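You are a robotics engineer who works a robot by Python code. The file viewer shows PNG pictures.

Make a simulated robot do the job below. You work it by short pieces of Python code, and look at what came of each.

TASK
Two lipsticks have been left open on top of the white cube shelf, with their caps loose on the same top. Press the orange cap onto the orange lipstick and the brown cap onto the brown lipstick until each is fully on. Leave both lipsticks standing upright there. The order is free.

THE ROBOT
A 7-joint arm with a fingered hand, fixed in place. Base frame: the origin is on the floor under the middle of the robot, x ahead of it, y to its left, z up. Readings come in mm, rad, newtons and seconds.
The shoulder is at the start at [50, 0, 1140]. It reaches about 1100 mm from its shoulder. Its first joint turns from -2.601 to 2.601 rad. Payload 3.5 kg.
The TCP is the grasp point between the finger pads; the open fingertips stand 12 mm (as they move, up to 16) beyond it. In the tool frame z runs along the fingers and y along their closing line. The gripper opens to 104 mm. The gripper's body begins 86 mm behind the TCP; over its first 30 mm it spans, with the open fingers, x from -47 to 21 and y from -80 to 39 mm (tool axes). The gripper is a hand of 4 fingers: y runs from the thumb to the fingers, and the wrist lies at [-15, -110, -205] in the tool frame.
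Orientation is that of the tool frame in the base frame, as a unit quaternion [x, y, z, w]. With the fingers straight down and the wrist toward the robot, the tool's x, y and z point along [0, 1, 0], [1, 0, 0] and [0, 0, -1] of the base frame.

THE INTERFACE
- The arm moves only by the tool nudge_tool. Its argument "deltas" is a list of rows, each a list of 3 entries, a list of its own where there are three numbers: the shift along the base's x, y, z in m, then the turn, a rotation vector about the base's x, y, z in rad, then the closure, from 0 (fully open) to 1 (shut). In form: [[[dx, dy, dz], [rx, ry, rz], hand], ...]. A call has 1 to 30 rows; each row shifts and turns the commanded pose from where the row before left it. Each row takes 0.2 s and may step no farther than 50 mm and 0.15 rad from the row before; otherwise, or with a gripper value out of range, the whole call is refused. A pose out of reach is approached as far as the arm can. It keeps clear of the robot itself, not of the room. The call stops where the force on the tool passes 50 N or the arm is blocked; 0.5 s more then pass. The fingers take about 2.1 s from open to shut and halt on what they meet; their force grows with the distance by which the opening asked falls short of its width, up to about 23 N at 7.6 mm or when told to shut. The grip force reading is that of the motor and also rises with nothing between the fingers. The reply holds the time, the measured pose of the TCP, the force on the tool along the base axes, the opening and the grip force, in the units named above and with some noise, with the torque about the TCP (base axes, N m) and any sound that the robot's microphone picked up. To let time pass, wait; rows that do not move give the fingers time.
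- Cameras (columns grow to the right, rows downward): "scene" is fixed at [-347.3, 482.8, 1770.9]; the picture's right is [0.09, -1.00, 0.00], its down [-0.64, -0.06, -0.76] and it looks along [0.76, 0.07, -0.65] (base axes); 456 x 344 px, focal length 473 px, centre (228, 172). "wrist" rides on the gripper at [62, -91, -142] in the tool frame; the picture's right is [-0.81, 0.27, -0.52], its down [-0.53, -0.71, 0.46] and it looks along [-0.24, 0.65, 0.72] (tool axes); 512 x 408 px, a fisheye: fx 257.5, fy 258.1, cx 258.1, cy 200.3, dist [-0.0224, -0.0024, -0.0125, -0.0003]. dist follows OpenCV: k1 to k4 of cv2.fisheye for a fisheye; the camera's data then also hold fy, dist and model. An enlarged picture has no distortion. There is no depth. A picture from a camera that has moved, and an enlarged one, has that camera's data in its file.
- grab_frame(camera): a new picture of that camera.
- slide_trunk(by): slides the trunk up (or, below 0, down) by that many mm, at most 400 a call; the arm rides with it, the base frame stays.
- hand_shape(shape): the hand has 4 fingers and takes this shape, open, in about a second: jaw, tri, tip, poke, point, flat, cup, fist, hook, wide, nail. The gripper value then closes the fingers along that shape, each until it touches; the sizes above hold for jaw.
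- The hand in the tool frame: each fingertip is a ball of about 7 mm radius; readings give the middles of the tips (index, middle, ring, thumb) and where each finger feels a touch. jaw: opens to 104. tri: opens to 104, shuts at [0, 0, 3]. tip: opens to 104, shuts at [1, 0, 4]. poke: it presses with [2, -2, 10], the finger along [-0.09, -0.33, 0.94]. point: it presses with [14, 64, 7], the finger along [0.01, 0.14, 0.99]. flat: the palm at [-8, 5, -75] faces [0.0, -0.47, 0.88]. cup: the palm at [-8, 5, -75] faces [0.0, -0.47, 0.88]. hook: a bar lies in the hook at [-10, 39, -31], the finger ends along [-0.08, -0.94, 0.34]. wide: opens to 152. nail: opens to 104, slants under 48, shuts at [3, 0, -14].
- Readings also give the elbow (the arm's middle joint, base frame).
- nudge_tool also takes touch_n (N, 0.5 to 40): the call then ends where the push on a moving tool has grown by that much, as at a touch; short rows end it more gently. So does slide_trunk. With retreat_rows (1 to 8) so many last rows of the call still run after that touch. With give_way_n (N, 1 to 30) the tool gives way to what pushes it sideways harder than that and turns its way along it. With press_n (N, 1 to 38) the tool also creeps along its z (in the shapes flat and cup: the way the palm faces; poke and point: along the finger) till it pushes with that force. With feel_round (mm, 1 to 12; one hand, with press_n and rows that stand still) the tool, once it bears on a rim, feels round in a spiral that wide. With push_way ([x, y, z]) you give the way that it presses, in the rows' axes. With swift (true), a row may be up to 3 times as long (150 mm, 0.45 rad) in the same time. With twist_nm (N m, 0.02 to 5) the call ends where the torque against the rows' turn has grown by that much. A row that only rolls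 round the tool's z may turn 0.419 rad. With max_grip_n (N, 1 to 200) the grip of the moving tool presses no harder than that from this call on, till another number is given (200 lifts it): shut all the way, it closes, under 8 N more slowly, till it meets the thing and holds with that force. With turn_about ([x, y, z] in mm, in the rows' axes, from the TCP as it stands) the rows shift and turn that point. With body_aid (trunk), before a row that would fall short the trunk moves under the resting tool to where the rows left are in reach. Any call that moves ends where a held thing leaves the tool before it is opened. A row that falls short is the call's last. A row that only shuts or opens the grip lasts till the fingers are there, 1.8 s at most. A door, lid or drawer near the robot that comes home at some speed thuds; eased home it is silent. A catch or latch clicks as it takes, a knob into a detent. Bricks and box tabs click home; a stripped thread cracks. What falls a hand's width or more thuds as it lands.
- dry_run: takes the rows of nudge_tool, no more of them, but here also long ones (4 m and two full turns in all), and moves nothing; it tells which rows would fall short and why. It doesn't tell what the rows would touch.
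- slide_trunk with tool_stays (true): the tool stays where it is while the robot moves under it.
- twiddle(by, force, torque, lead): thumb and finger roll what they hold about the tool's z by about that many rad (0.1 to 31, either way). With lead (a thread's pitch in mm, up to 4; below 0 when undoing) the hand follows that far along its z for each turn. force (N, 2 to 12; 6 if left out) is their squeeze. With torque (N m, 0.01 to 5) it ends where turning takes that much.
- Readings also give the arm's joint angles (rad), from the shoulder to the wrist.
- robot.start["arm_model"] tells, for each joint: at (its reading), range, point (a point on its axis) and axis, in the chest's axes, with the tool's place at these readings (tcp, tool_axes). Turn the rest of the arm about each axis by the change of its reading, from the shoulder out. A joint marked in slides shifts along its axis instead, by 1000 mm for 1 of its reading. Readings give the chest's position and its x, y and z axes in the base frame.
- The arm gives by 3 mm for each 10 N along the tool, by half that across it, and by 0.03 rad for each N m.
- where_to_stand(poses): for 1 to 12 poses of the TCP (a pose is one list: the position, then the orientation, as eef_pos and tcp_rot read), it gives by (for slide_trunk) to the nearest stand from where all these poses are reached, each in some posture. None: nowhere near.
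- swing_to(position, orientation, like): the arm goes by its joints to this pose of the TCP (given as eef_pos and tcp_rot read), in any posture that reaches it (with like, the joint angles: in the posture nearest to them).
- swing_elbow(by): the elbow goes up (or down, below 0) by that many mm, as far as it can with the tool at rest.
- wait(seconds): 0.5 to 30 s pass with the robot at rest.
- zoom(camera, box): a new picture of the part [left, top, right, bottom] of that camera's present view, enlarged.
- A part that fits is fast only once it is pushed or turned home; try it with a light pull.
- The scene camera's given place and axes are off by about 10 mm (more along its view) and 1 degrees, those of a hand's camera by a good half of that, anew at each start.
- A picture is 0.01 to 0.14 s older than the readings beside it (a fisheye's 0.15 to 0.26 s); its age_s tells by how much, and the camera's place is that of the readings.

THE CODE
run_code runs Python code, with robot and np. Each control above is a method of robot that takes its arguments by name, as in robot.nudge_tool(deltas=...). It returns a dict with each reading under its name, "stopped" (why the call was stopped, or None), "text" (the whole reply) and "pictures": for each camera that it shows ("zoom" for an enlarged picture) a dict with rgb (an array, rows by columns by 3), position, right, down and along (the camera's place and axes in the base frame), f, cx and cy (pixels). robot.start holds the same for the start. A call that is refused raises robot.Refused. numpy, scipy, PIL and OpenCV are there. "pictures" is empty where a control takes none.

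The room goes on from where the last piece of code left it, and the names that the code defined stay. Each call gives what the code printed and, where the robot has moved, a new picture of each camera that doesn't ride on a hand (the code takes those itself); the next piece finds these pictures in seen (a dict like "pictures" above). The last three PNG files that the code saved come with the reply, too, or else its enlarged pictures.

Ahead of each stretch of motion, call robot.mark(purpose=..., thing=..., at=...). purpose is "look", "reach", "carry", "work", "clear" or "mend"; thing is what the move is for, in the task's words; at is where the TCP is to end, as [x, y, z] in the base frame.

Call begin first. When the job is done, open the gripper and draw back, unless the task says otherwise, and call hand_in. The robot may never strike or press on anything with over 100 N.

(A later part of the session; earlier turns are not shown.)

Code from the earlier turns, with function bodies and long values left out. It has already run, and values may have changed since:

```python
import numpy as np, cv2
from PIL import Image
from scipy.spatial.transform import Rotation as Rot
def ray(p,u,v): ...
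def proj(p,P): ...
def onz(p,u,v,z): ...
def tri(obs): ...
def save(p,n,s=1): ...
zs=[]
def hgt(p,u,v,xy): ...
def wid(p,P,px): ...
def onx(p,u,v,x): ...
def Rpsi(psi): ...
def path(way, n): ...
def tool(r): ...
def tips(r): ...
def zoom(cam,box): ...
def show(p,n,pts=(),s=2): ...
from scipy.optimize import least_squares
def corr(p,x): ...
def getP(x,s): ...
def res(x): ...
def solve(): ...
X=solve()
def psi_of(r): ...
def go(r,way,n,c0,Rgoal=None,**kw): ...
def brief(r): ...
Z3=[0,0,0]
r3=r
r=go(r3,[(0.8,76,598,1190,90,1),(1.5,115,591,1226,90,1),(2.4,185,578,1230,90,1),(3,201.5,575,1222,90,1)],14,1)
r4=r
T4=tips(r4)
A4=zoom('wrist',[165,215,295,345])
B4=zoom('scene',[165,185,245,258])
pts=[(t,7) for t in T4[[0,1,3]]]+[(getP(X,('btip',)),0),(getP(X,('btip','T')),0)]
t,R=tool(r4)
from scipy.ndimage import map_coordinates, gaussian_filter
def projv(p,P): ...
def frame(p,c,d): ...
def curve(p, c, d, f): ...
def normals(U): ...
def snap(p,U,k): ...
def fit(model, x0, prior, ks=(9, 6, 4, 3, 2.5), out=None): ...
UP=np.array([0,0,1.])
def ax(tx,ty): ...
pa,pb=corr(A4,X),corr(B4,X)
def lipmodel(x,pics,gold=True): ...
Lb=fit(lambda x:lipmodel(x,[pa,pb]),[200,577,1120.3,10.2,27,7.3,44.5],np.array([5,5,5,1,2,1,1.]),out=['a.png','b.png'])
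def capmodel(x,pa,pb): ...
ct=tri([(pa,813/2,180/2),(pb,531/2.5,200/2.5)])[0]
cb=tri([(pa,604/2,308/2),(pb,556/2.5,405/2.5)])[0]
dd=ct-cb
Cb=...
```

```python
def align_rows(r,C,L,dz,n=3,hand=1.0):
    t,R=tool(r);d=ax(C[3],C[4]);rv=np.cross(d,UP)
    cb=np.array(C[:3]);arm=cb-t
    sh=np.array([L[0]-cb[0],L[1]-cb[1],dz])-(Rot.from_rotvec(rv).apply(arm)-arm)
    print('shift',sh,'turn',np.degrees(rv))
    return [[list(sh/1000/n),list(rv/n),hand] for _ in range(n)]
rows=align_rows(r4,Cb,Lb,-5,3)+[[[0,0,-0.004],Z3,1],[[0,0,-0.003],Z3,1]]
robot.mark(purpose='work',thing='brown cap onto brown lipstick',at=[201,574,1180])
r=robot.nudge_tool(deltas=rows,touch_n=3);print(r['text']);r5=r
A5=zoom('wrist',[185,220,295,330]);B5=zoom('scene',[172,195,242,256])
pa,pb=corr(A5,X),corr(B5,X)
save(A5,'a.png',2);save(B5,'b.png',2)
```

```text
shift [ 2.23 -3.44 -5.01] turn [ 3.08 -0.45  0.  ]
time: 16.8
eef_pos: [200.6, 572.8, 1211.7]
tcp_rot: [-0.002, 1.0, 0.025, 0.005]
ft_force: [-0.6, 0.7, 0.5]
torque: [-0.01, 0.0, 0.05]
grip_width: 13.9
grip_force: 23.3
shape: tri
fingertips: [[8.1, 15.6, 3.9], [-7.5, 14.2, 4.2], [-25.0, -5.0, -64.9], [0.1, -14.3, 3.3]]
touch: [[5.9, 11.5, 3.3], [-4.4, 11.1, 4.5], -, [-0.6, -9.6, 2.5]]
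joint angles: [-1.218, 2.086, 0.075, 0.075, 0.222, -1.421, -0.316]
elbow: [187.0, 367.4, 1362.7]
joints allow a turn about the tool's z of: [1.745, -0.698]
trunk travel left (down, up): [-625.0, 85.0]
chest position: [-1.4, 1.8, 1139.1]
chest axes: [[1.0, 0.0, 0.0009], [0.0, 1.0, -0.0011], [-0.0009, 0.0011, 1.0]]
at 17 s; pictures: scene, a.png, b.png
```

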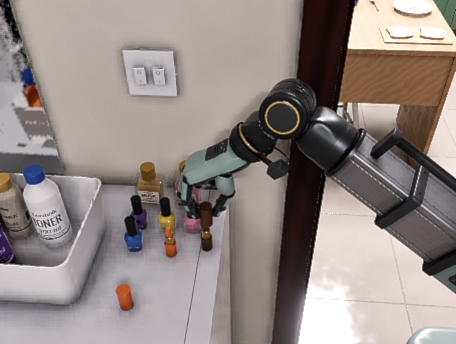

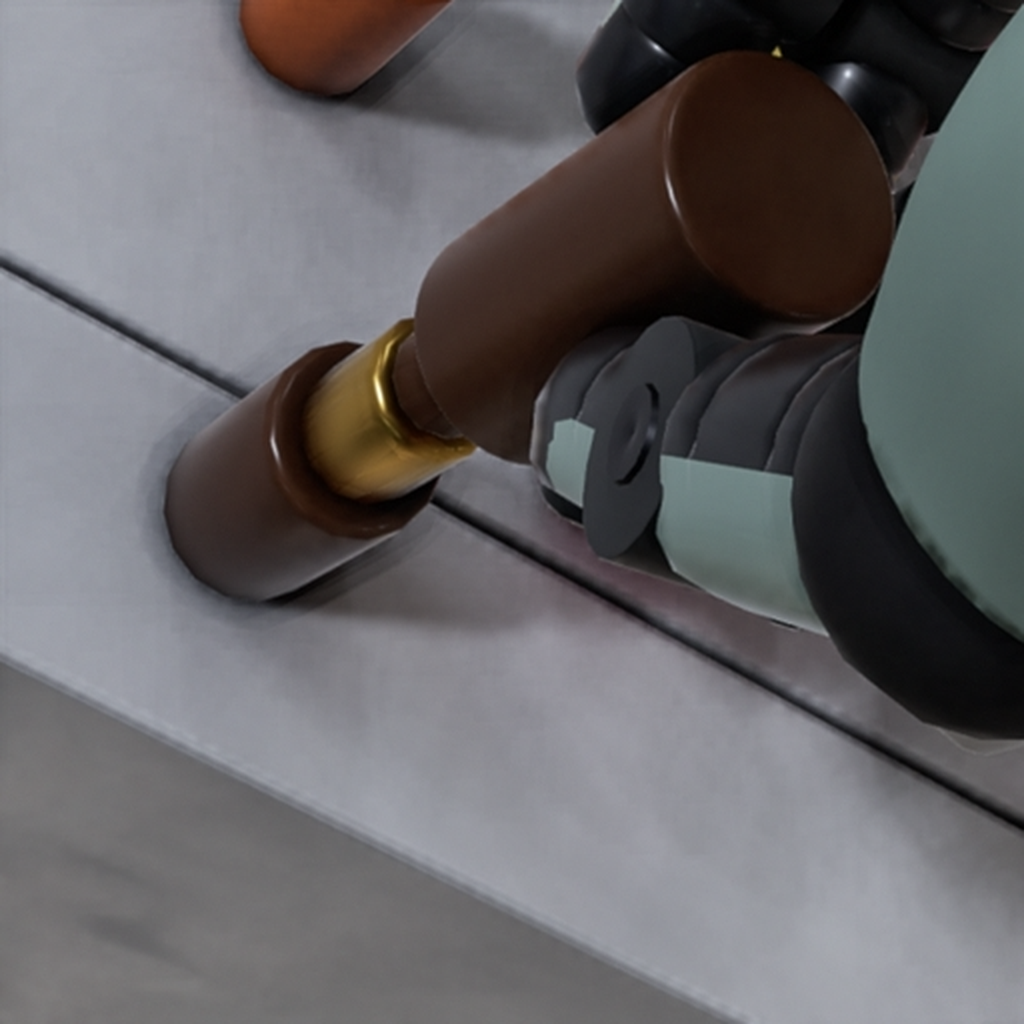

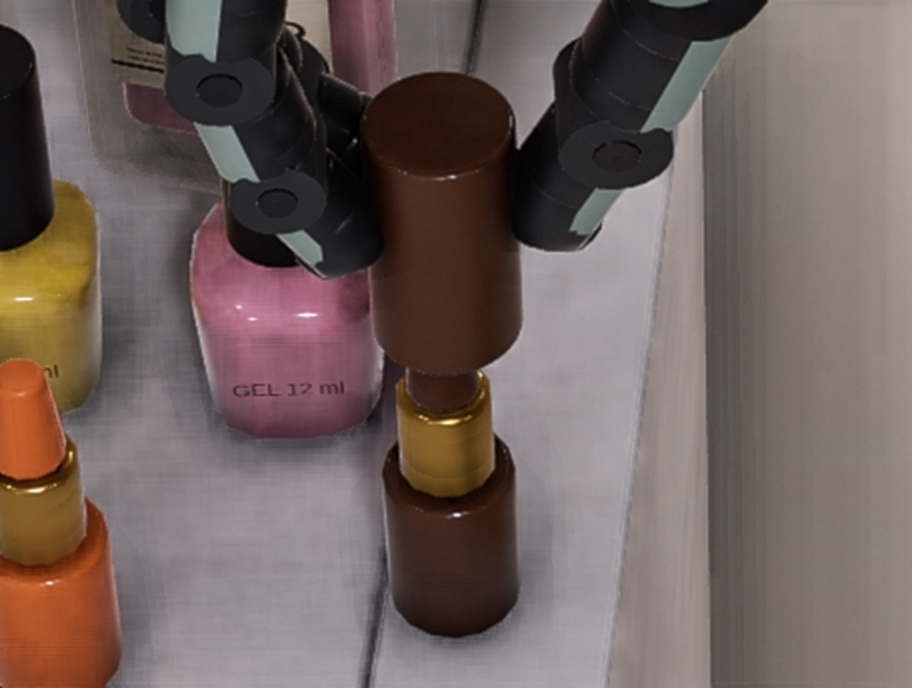

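```python
Lb2=fit(lambda x:lipmodel(x,[pa,pb]),Lb,np.array([5,5,5,1,2,1,1.]))
c0=Cb.copy();c0[:3]=[198,574.5,1184.5];c0[3:5]=0
Cb2=fit(lambda x:capmodel(x,pa,pb),c0,np.array([5,5,5,.1,.1,1,2]),ks=(9,6,4,3,2.5),out=['a.png','b.png'])
print(Lb2,Cb2,np.degrees(Cb2[3:5]),Cb2[:3]-Lb2[:3])
```

```text
rms px 0.75
rms px 0.66
[ 197.75  575.25 1122.65   10.16   30.39    7.45   44.5 ] [ 197.95  574.14 1183.47   -0.01   -0.02   11.23   42.35] [-0.32 -1.27] [ 0.2  -1.11 60.83]
at 17 s; pictures: a.png, b.png
```

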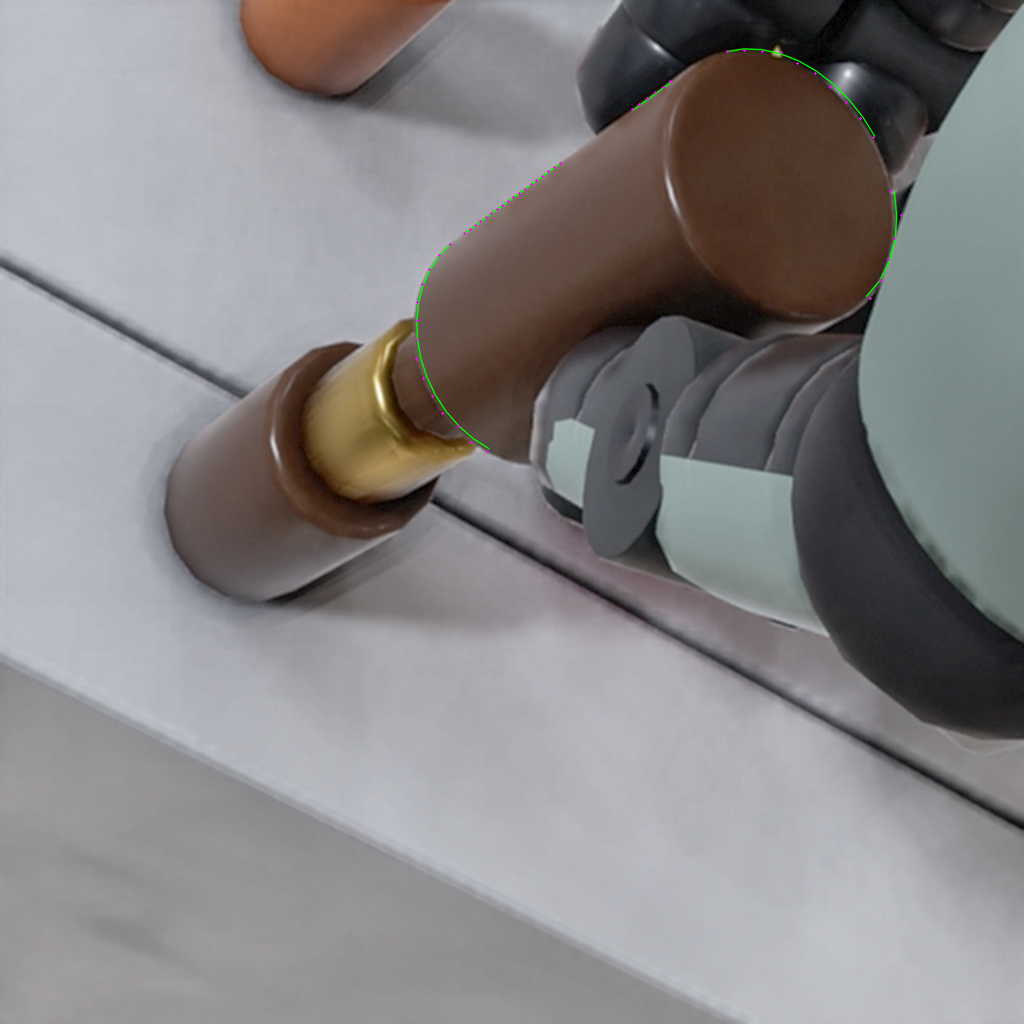

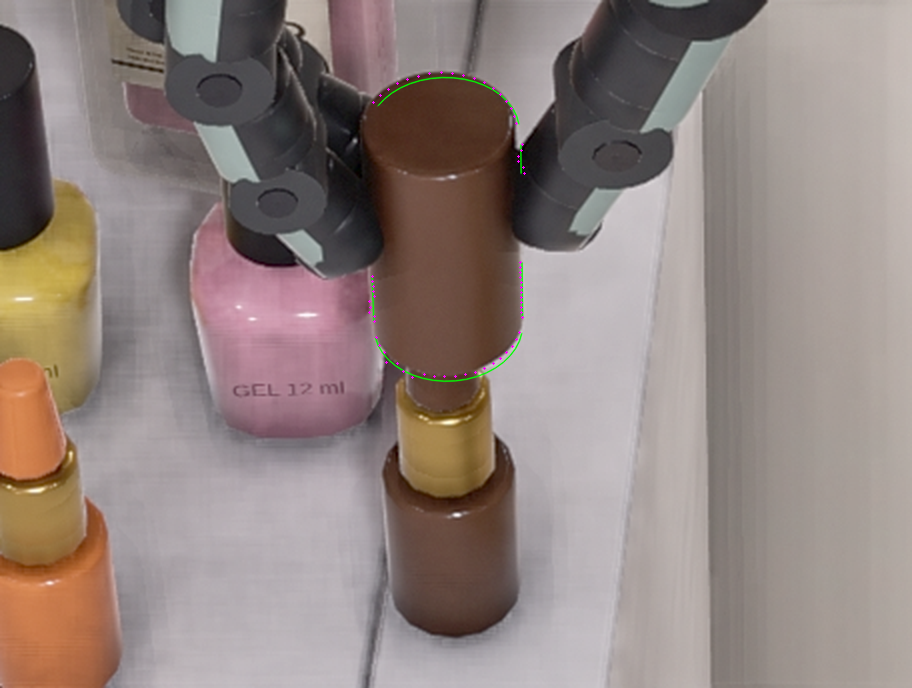

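```python
def capmodel(x,pa,pb):
    c=np.array(x[:3]);d=ax(x[3],x[4]);r_,h=x[5:7];c2=c+x[7]*UP
    return [(pa,c,d,('s',r_,2,20,-1)),(pa,c,d,('s',r_,32,38,-1)),(pa,c,d,('r',r_,0.3,-80,35)),(pa,c,d,('r',r_-.2,h-.2,-185,-100)),(pa,c,d,('r',r_-.2,h-.2,95,140)),
            (pb,c2,d,('s',r_,2,12,1)),(pb,c2,d,('s',r_,2,10,-1)),(pb,c2,d,('r',r_,0.3,-80,80)),(pb,c2,d,('r',r_-.2,h-.2,95,240))]
def lipmodel(x,pics,gold=True):
    rb,hb,rg,hg=x[3:7];M=[]
    for i,p_ in enumerate(pics):
        c=np.array(x[:3])+i*x[7]*UP
        M+=[(p_,c,UP,('s',rb,2,24,1)),(p_,c,UP,('s',rb,2,24,-1)),(p_,c,UP,('r',rb,0.3,-80,80))]
        if gold: M+=[(p_,c,UP,('s',rg,hb+3,hg-2,1)),(p_,c,UP,('s',rg,hb+3,hg-2,-1)),(p_,c,UP,('r',rg,hb,-80,80))]
    return M
PL=np.array([5,5,5,1,2,1,1.,2]);PC=np.array([5,5,5,.1,.1,1,2,2])
Lb2=fit(lambda x:lipmodel(x,[pa,pb]),np.r_[Lb2[:7],0],PL,ks=(5,4,3,2.5))
c0=np.r_[198,574.3,1184,0,0,11.3,41.6,1]
Cb2=fit(lambda x:capmodel(x,pa,pb),c0,PC,ks=(5,4,3,2.5),out=['a.png','b.png'])
print(Lb2,Cb2,np.degrees(Cb2[3:5]),Cb2[:3]-Lb2[:3])
```

```text
rms px 0.53
rms px 0.19
[ 198.    575.45 1118.48   10.24   30.77    7.35   44.5     4.11] [ 198.38  574.42 1182.4    -0.     -0.01   11.44   41.87    1.87] [-0.07 -0.39] [ 0.38 -1.03 63.92]
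at 17 s; pictures: a.png, b.png
```

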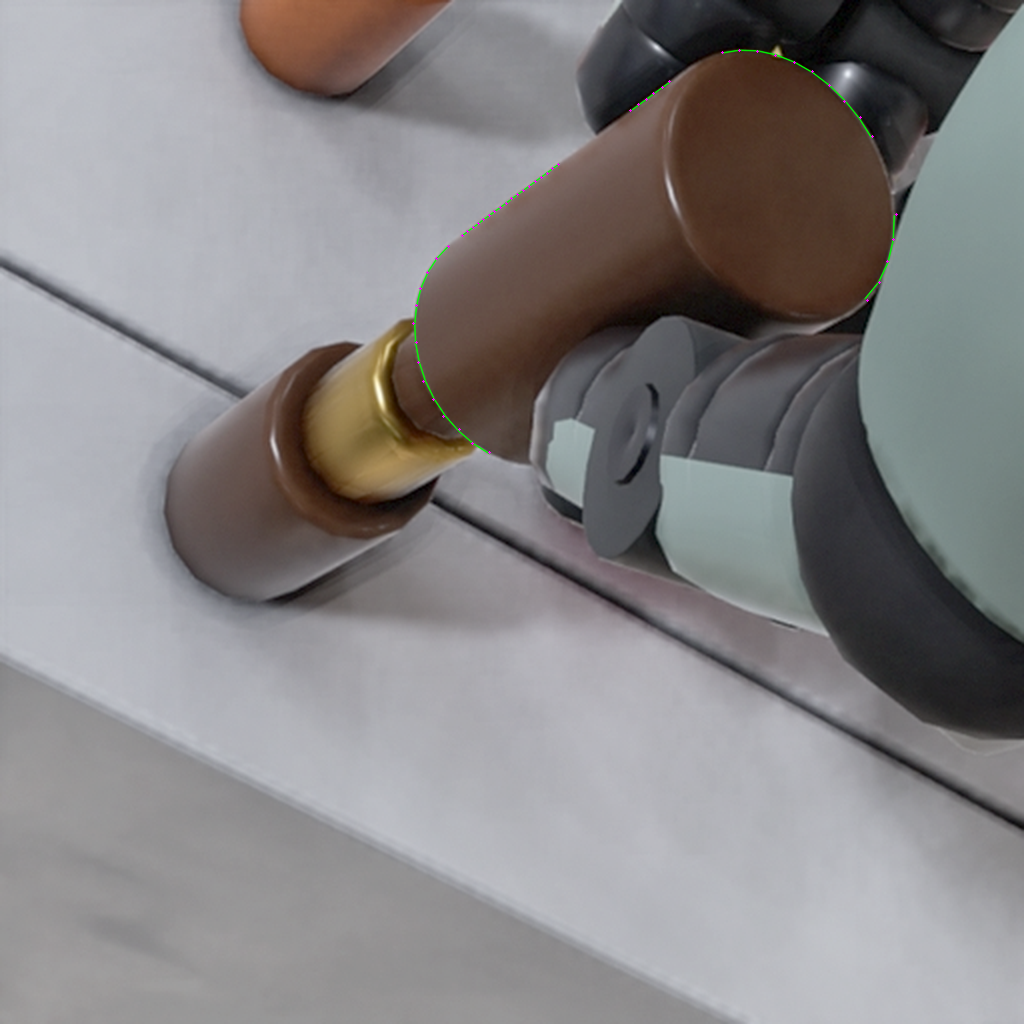

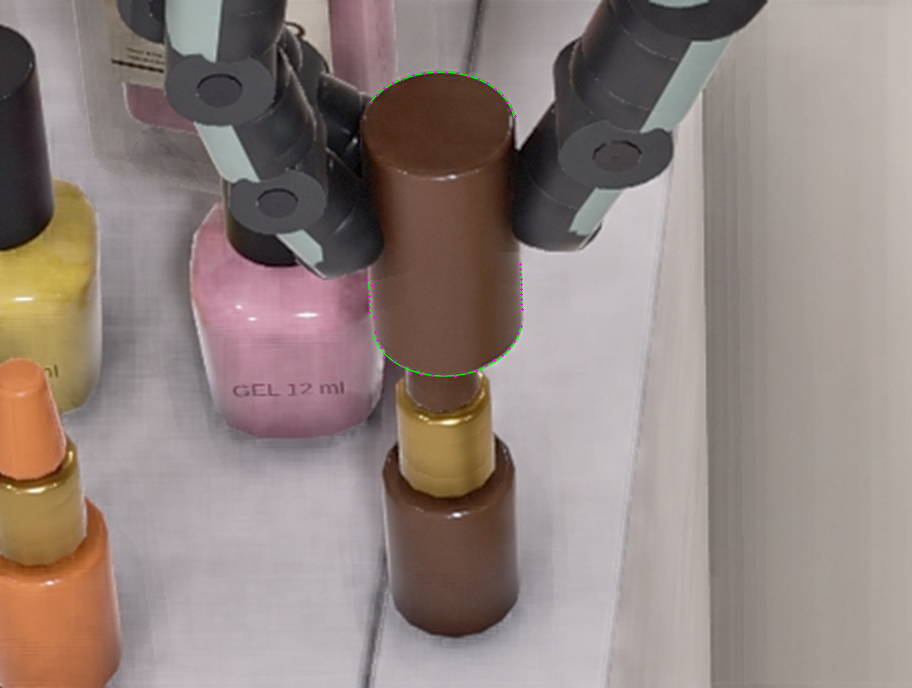

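```python
rows=[[[-0.0002,0.0005,-0.003],Z3,1]]*2+[[[0,0,-0.003],Z3,1]]*6+[[[0,0,-0.002],Z3,1]]*6
r=robot.nudge_tool(deltas=rows,touch_n=3);print(r['text']);r6=r
A6=zoom('wrist',[195,210,305,320]);B6=zoom('scene',[172,197,242,258])
save(A6,'a.png',2);save(B6,'b.png',2)
```

```text
time: 20.1
eef_pos: [201.3, 575.0, 1177.8]
tcp_rot: [-0.002, 1.0, 0.025, 0.005]
ft_force: [-1.1, 0.5, 0.7]
torque: [0.01, 0.01, 0.04]
grip_width: 14.4
grip_force: 23.3
shape: tri
fingertips: [[7.9, 14.9, 4.3], [-7.8, 13.0, 3.3], [-25.0, -5.0, -64.9], [0.1, -14.3, 3.3]]
touch: [[6.4, 12.0, 2.7], [-5.4, 10.9, 4.0], -, [-0.2, -8.6, 3.2]]
joint angles: [-1.216, 2.032, 0.068, 0.068, 0.223, -1.368, -0.328]
elbow: [187.4, 365.3, 1334.3]
joints allow a turn about the tool's z of: [1.92, -0.698]
trunk travel left (down, up): [-625.0, 85.0]
chest position: [-1.4, 1.7, 1139.0]
chest axes: [[1.0, 0.0, 0.0009], [0.0, 1.0, -0.0011], [-0.0009, 0.0011, 1.0]]
stopped in row 14: the force on the tool changed by as much as was asked; the commanded pose now lies on the row's line, as far along as the tool got
at 20 s; pictures: scene, a.png, b.png
```

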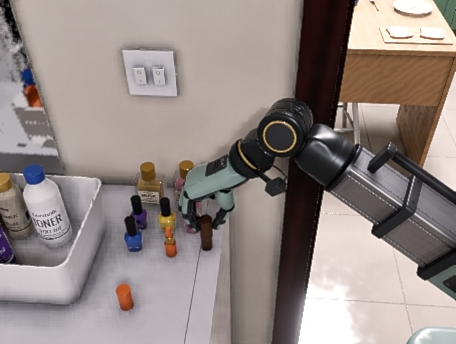

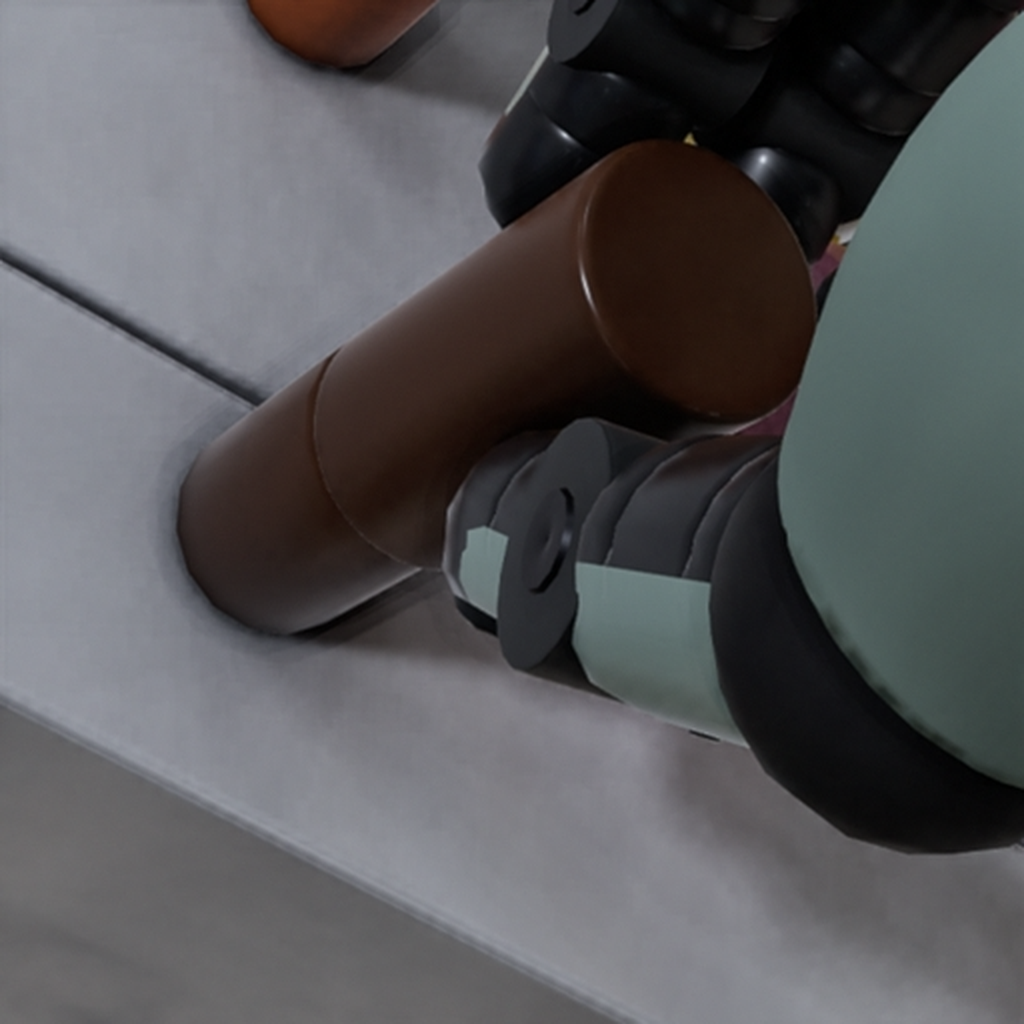

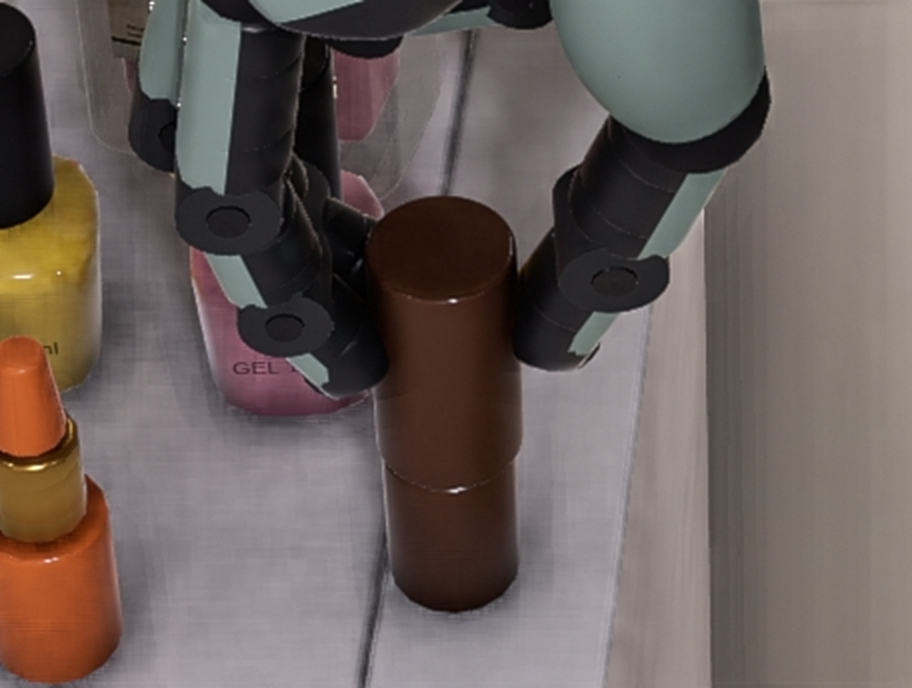

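```python
pa,pb=corr(A6,X),corr(B6,X)
def lipmodel2(x,pics,top=20):
    M=[]
    for i,p_ in enumerate(pics):
        c=np.array(x[:3])+i*x[4]*UP;rb=x[3]
        M+=[(p_,c,UP,('s',rb,2,top,1)),(p_,c,UP,('s',rb,2,top,-1)),(p_,c,UP,('r',rb,0.3,-80,80))]
    return M
def measure(pa,pb,L0,C0,out=('a.png','b.png')):
    L=fit(lambda x:lipmodel2(x,[pa,pb]),L0,np.array([5,5,5,1,3.]),ks=(8,5,4,3,2.5))
    C=fit(lambda x:capmodel(x,pa,pb),C0,PC,ks=(8,5,4,3,2.5),out=out)
    print('L',L,'C',C,'tilt',np.degrees(C[3:5]),'off',C[:2]-L[:2],'cap bottom over base: wrist',round(C[2]-L[2],2),'scene',round(C[2]+C[7]-L[2]-L[4],2))
    return L,C
L6,C6=measure(pa,pb,np.r_[198,575.4,1119,10.2,3.5],np.r_[198.3,575.4,1149,0,0,11.4,41.8,2.5])
```

```text
rms px 0.47
rms px 0.46
L [ 199.43  575.78 1120.28   10.3     1.54] C [ 200.43  575.31 1150.09   -0.08   -0.02   11.09   44.63    1.49] tilt [-4.44 -1.15] off [ 1.   -0.47] cap bottom over base: wrist 29.81 scene 29.76
at 20 s; pictures: a.png, b.png
```

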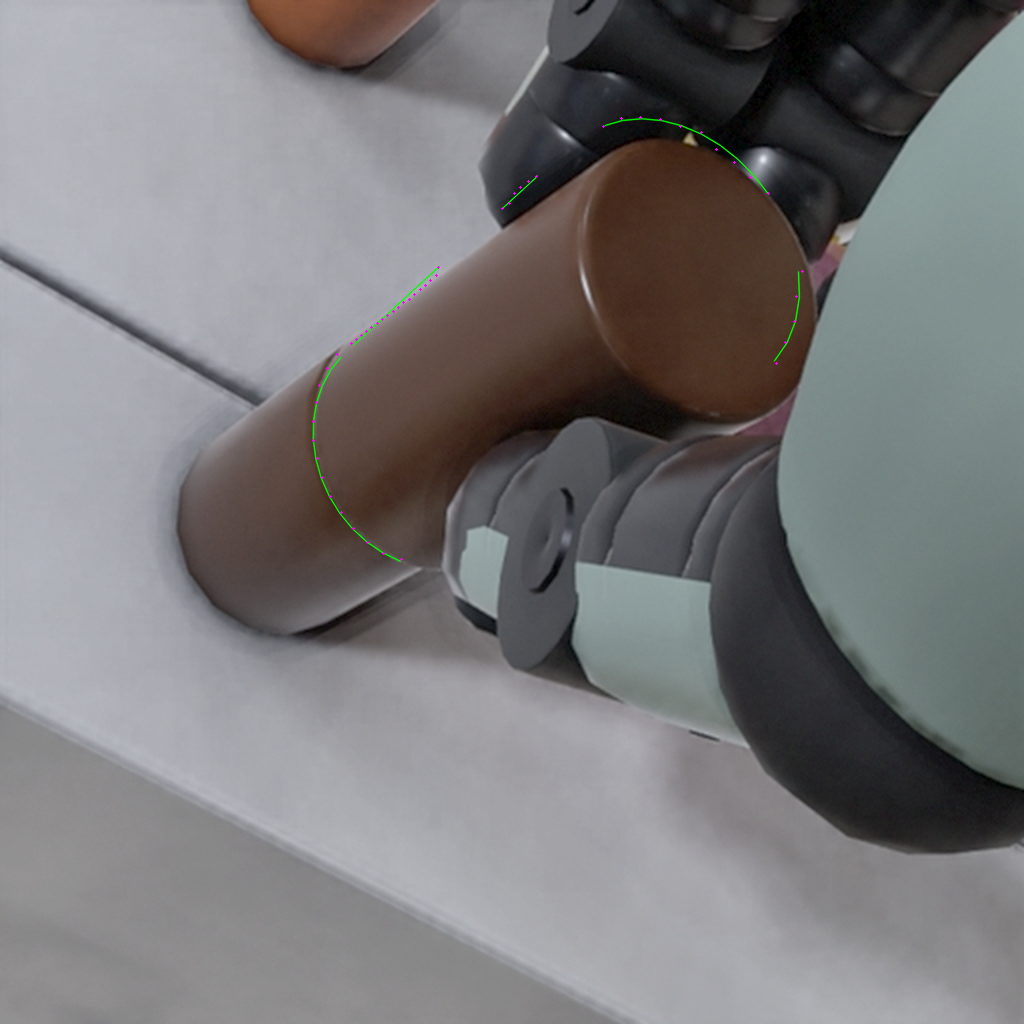

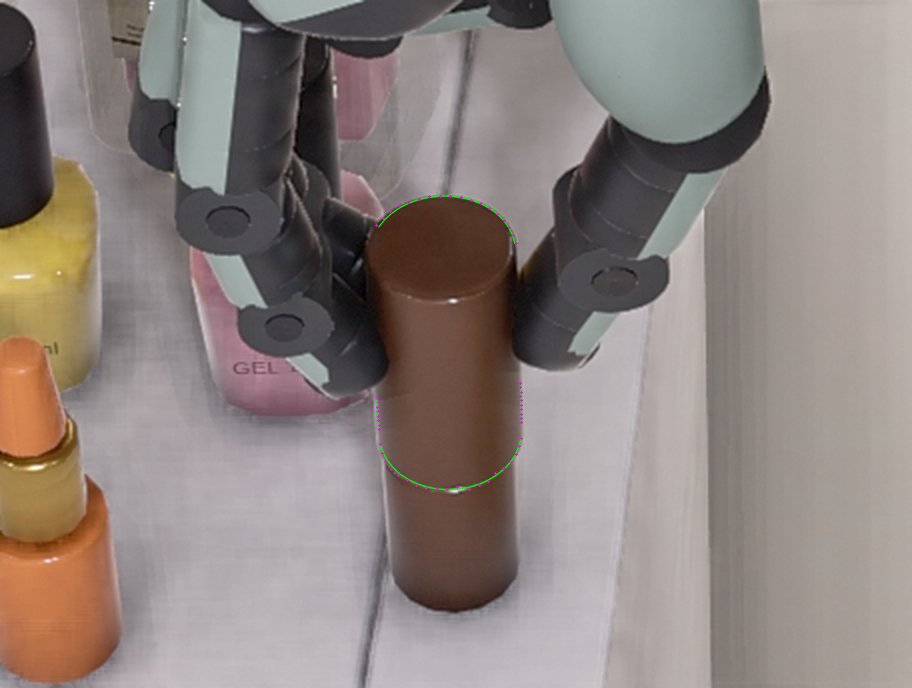

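```python
L6,C6=measure(pa,pb,L6,np.r_[200.8,575.4,1149.5,0,0,11.4,41.8,1.5])
```

```text
rms px 0.48
rms px 0.25
L [ 199.43  575.78 1120.29   10.31    1.51] C [ 200.03  575.19 1150.23    0.     -0.     11.17   42.91    0.43] tilt [ 0.12 -0.12] off [ 0.6 -0.6] cap bottom over base: wrist 29.94 scene 28.87
at 20 s; pictures: a.png, b.png
```

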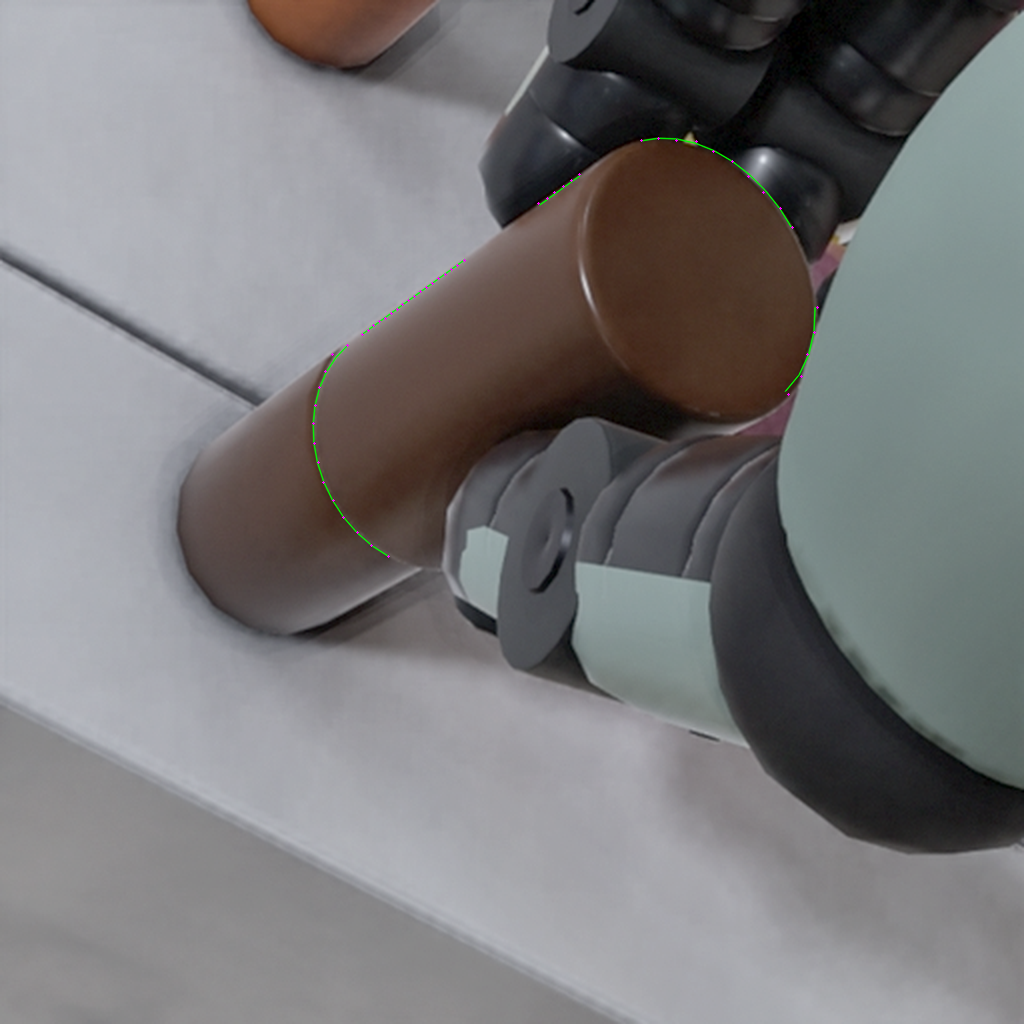

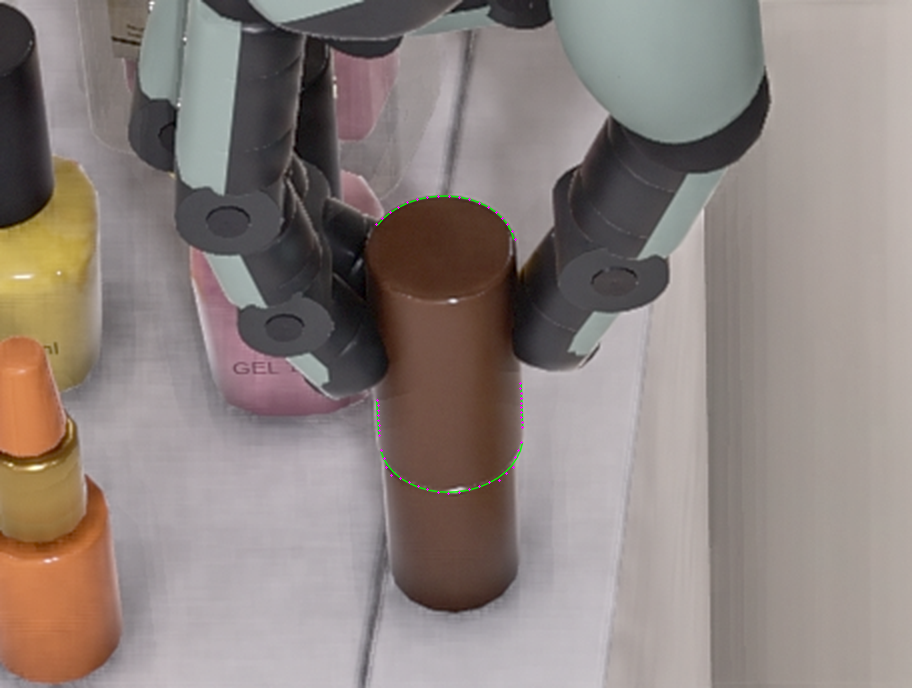

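```python
rows=[[[-0.0004,0.0004,-0.0005],Z3,1]]+[[[0,0,-0.001],Z3,1]]*10
r=robot.nudge_tool(deltas=rows,touch_n=15);print(r['text']);r7=r
A7=zoom('wrist',[195,210,305,320]);B7=zoom('scene',[172,197,242,258])
save(A7,'a.png',2);save(B7,'b.png',2)
```

```text
time: 22.8
eef_pos: [200.8, 573.9, 1178.1]
tcp_rot: [0.0, 1.0, 0.027, 0.006]
ft_force: [-0.5, 0.6, 3.4]
torque: [-0.02, 0.03, 0.01]
grip_width: 14.4
grip_force: 22.9
shape: tri
fingertips: [[8.7, 15.2, 3.5], [-8.3, 13.4, 4.5], [-25.0, -5.0, -64.9], [0.1, -14.3, 3.3]]
touch: [[7.3, 11.9, 2.9], [-5.5, 10.8, 5.0], -, [0.2, -8.6, 3.7]]
joint angles: [-1.22, 2.03, 0.068, 0.068, 0.222, -1.363, -0.326]
elbow: [187.0, 366.5, 1333.7]
joints allow a turn about the tool's z of: [1.92, -0.698]
trunk travel left (down, up): [-625.0, 85.0]
chest position: [-1.5, 1.5, 1138.9]
chest axes: [[1.0, 0.0, 0.001], [0.0, 1.0, -0.0009], [-0.001, 0.0009, 1.0]]
heard: snap
stopped in row 11: the force on the tool changed by as much as was asked; the commanded pose now lies on the row's line, as far along as the tool got
at 23 s; pictures: scene, a.png, b.png
```

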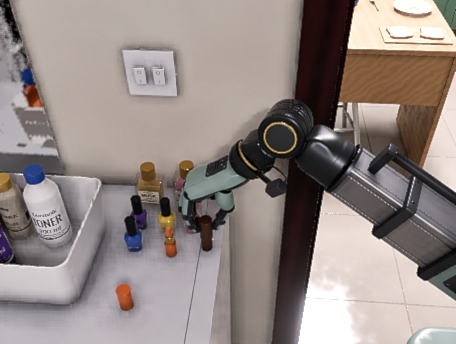

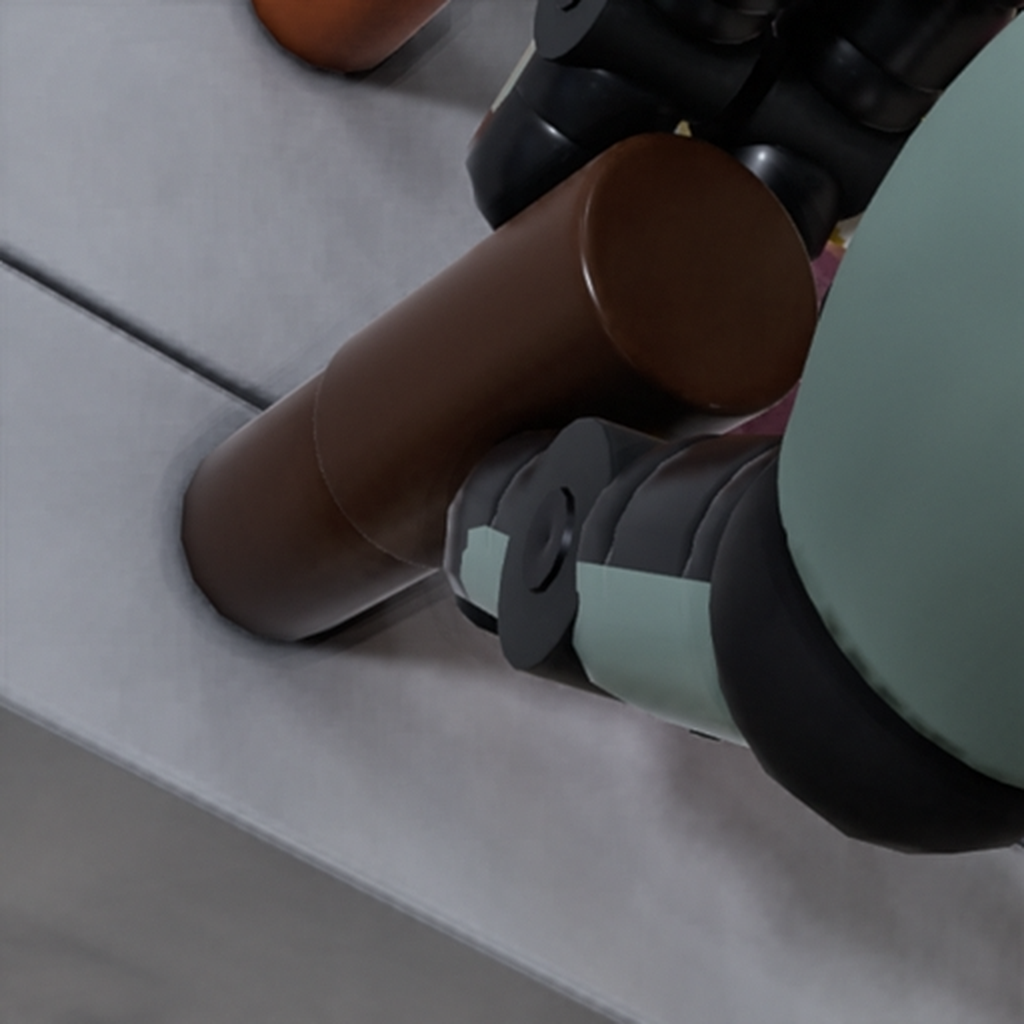

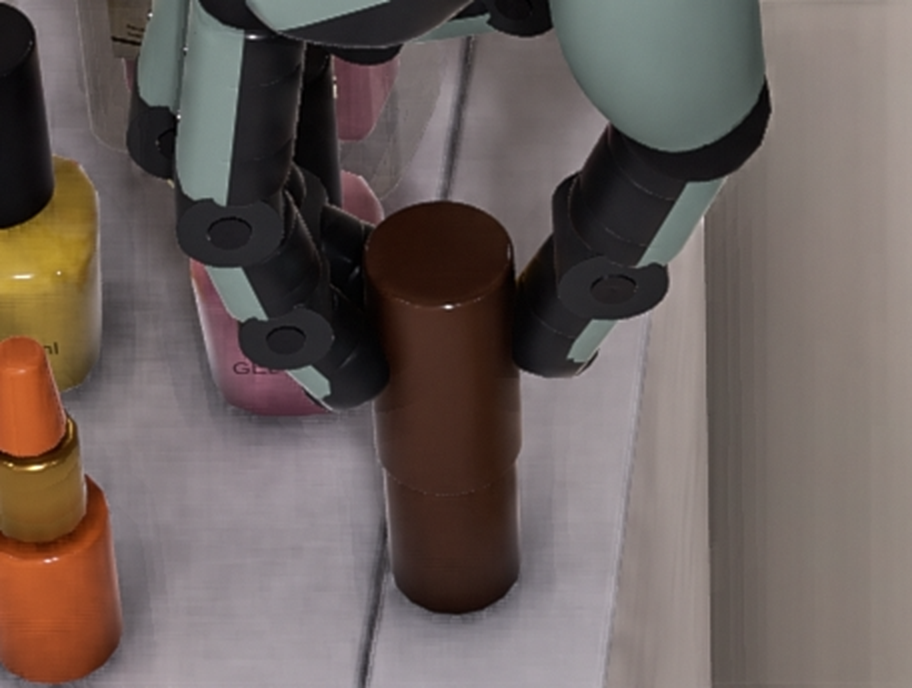

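```python
pa,pb=corr(A7,X),corr(B7,X)
L7,C7=measure(pa,pb,L6,np.r_[199.5,575.5,1149.5,0,0,11.3,42.3,0.5],out=None)
robot.mark(purpose='clear',thing='brown lipstick',at=[200,574,1222])
r=robot.nudge_tool(deltas=[[[0,0,0.0005],Z3,0.8],[Z3,Z3,0.68],[[0,0,0.006],Z3,0.68],[[0,0,0.016],Z3,0.68],[[0,0,0.02],Z3,0.66]]);brief(r);r8=r
B8=zoom('scene',[172,197,242,258]);save(B8,'b.png',2)
A8=zoom('wrist',[150,170,310,330]);save(A8,'a.png',2)
```

```text
rms px 0.29
rms px 0.26
L [ 198.02  575.42 1121.41   10.29    1.63] C [ 197.83  575.03 1151.43    0.      0.     11.16   42.55    0.77] tilt [0.04 0.18] off [-0.19 -0.39] cap bottom over base: wrist 30.02 scene 29.16
{'stopped': None, 'time': 25.1, 'eef_pos': [202.8, 573.8, 1218.2], 'tcp_rot': [0.0, 1.0, 0.027, 0.006], 'ft_force': [-0.4, 0.4, 0.1], 'torque': [-0.01, 0.01, -0.01], 'grip_width': 34.8, 'grip_force': 0.1, 'shape': 'tri', 'fingertips': [[8.7, 25.6, 4.5], [-9.1, 24.5, 4.2], [-24.5, -7.1, -54.9], [0.5, -24.8, 3.2]], 'joint angles': [-1.216, 2.096, 0.079, 0.079, 0.22, -1.428, -0.314], "joints allow a turn about the tool's z of": [1.745, -0.698]}
at 25 s; pictures: scene, b.png, a.png
```

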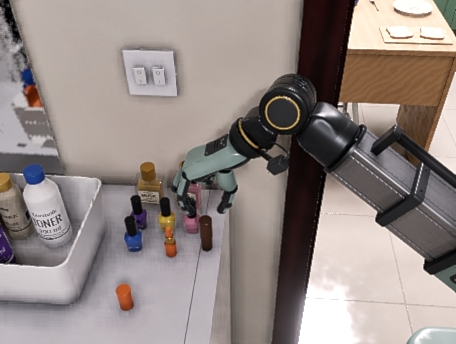

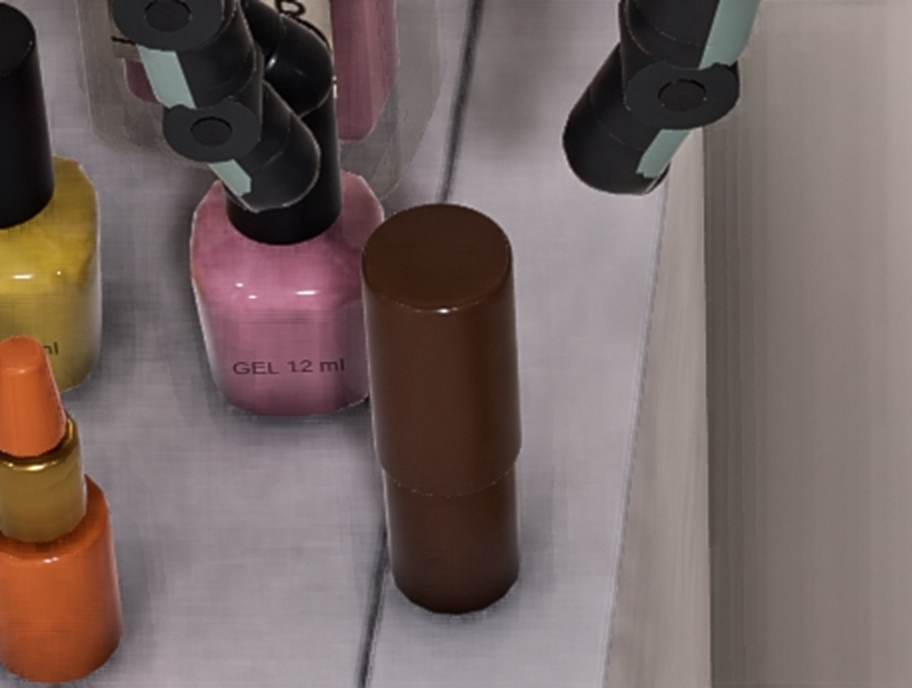

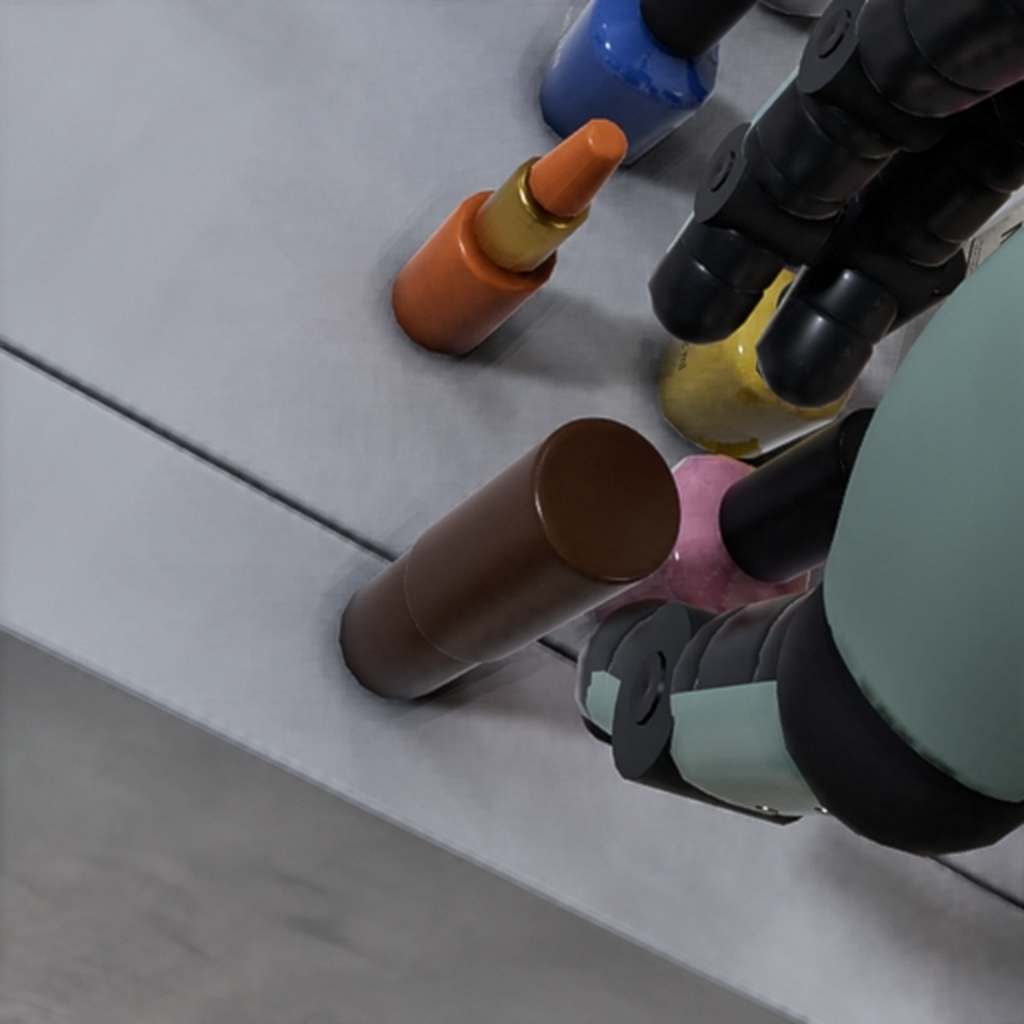

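```python
pa=corr(A8,X);pb=corr(zs[0],X)
Lo=fit(lambda x:lipmodel(x,[pa,pb]),np.r_[181.5,636.8,1120.5,10.2,30.7,7.35,44.5,0],PL)
print(Lo)
robot.mark(purpose='reach',thing='orange cap',at=[71,688,1149])
ps=psi_of(r8)
r=go(r8,[(1,150,628,1224,ps,.6),(2,82,680,1205,ps,.58),(2.5,70.8,688.3,1178,ps,.58),(3,70.6,688.6,1149,ps,.58)],16,.66,Rgoal=tool(r8)[1]);brief(r);r9=r
T9=tips(r9)
A9=zoom('wrist',[195,195,315,315]);B9=zoom('scene',[88,258,163,323])
pts=[(t,7) for t in T9[[0,1,3]]]+[(getP(X,('ocap',)),0),(getP(X,('ocap','T')),0)]
show(corr(A9,X),'a.png',pts);show(corr(B9,X),'b.png',pts,2.5)
```

```text
rms px 0.26
[ 179.16  636.12 1126.08    9.91   30.93    7.28   44.5    -3.77]
{'stopped': None, 'time': 28.9, 'eef_pos': [69.1, 689.4, 1151.0], 'tcp_rot': [0.0, 1.0, 0.027, 0.006], 'ft_force': [-0.2, 0.0, 0.3], 'torque': [0.02, -0.01, 0.0], 'grip_width': 42.5, 'grip_force': 0.0, 'shape': 'tri', 'fingertips': [[8.7, 28.8, 4.6], [-9.4, 28.8, 3.7], [-24.5, -7.1, -54.9], [0.1, -28.7, 2.9]], 'joint angles': [-1.513, 1.925, 0.103, 0.103, 0.031, -1.225, -0.065], "joints allow a turn about the tool's z of": [1.745, -1.047]}
at 29 s; pictures: scene, a.png, b.png
```

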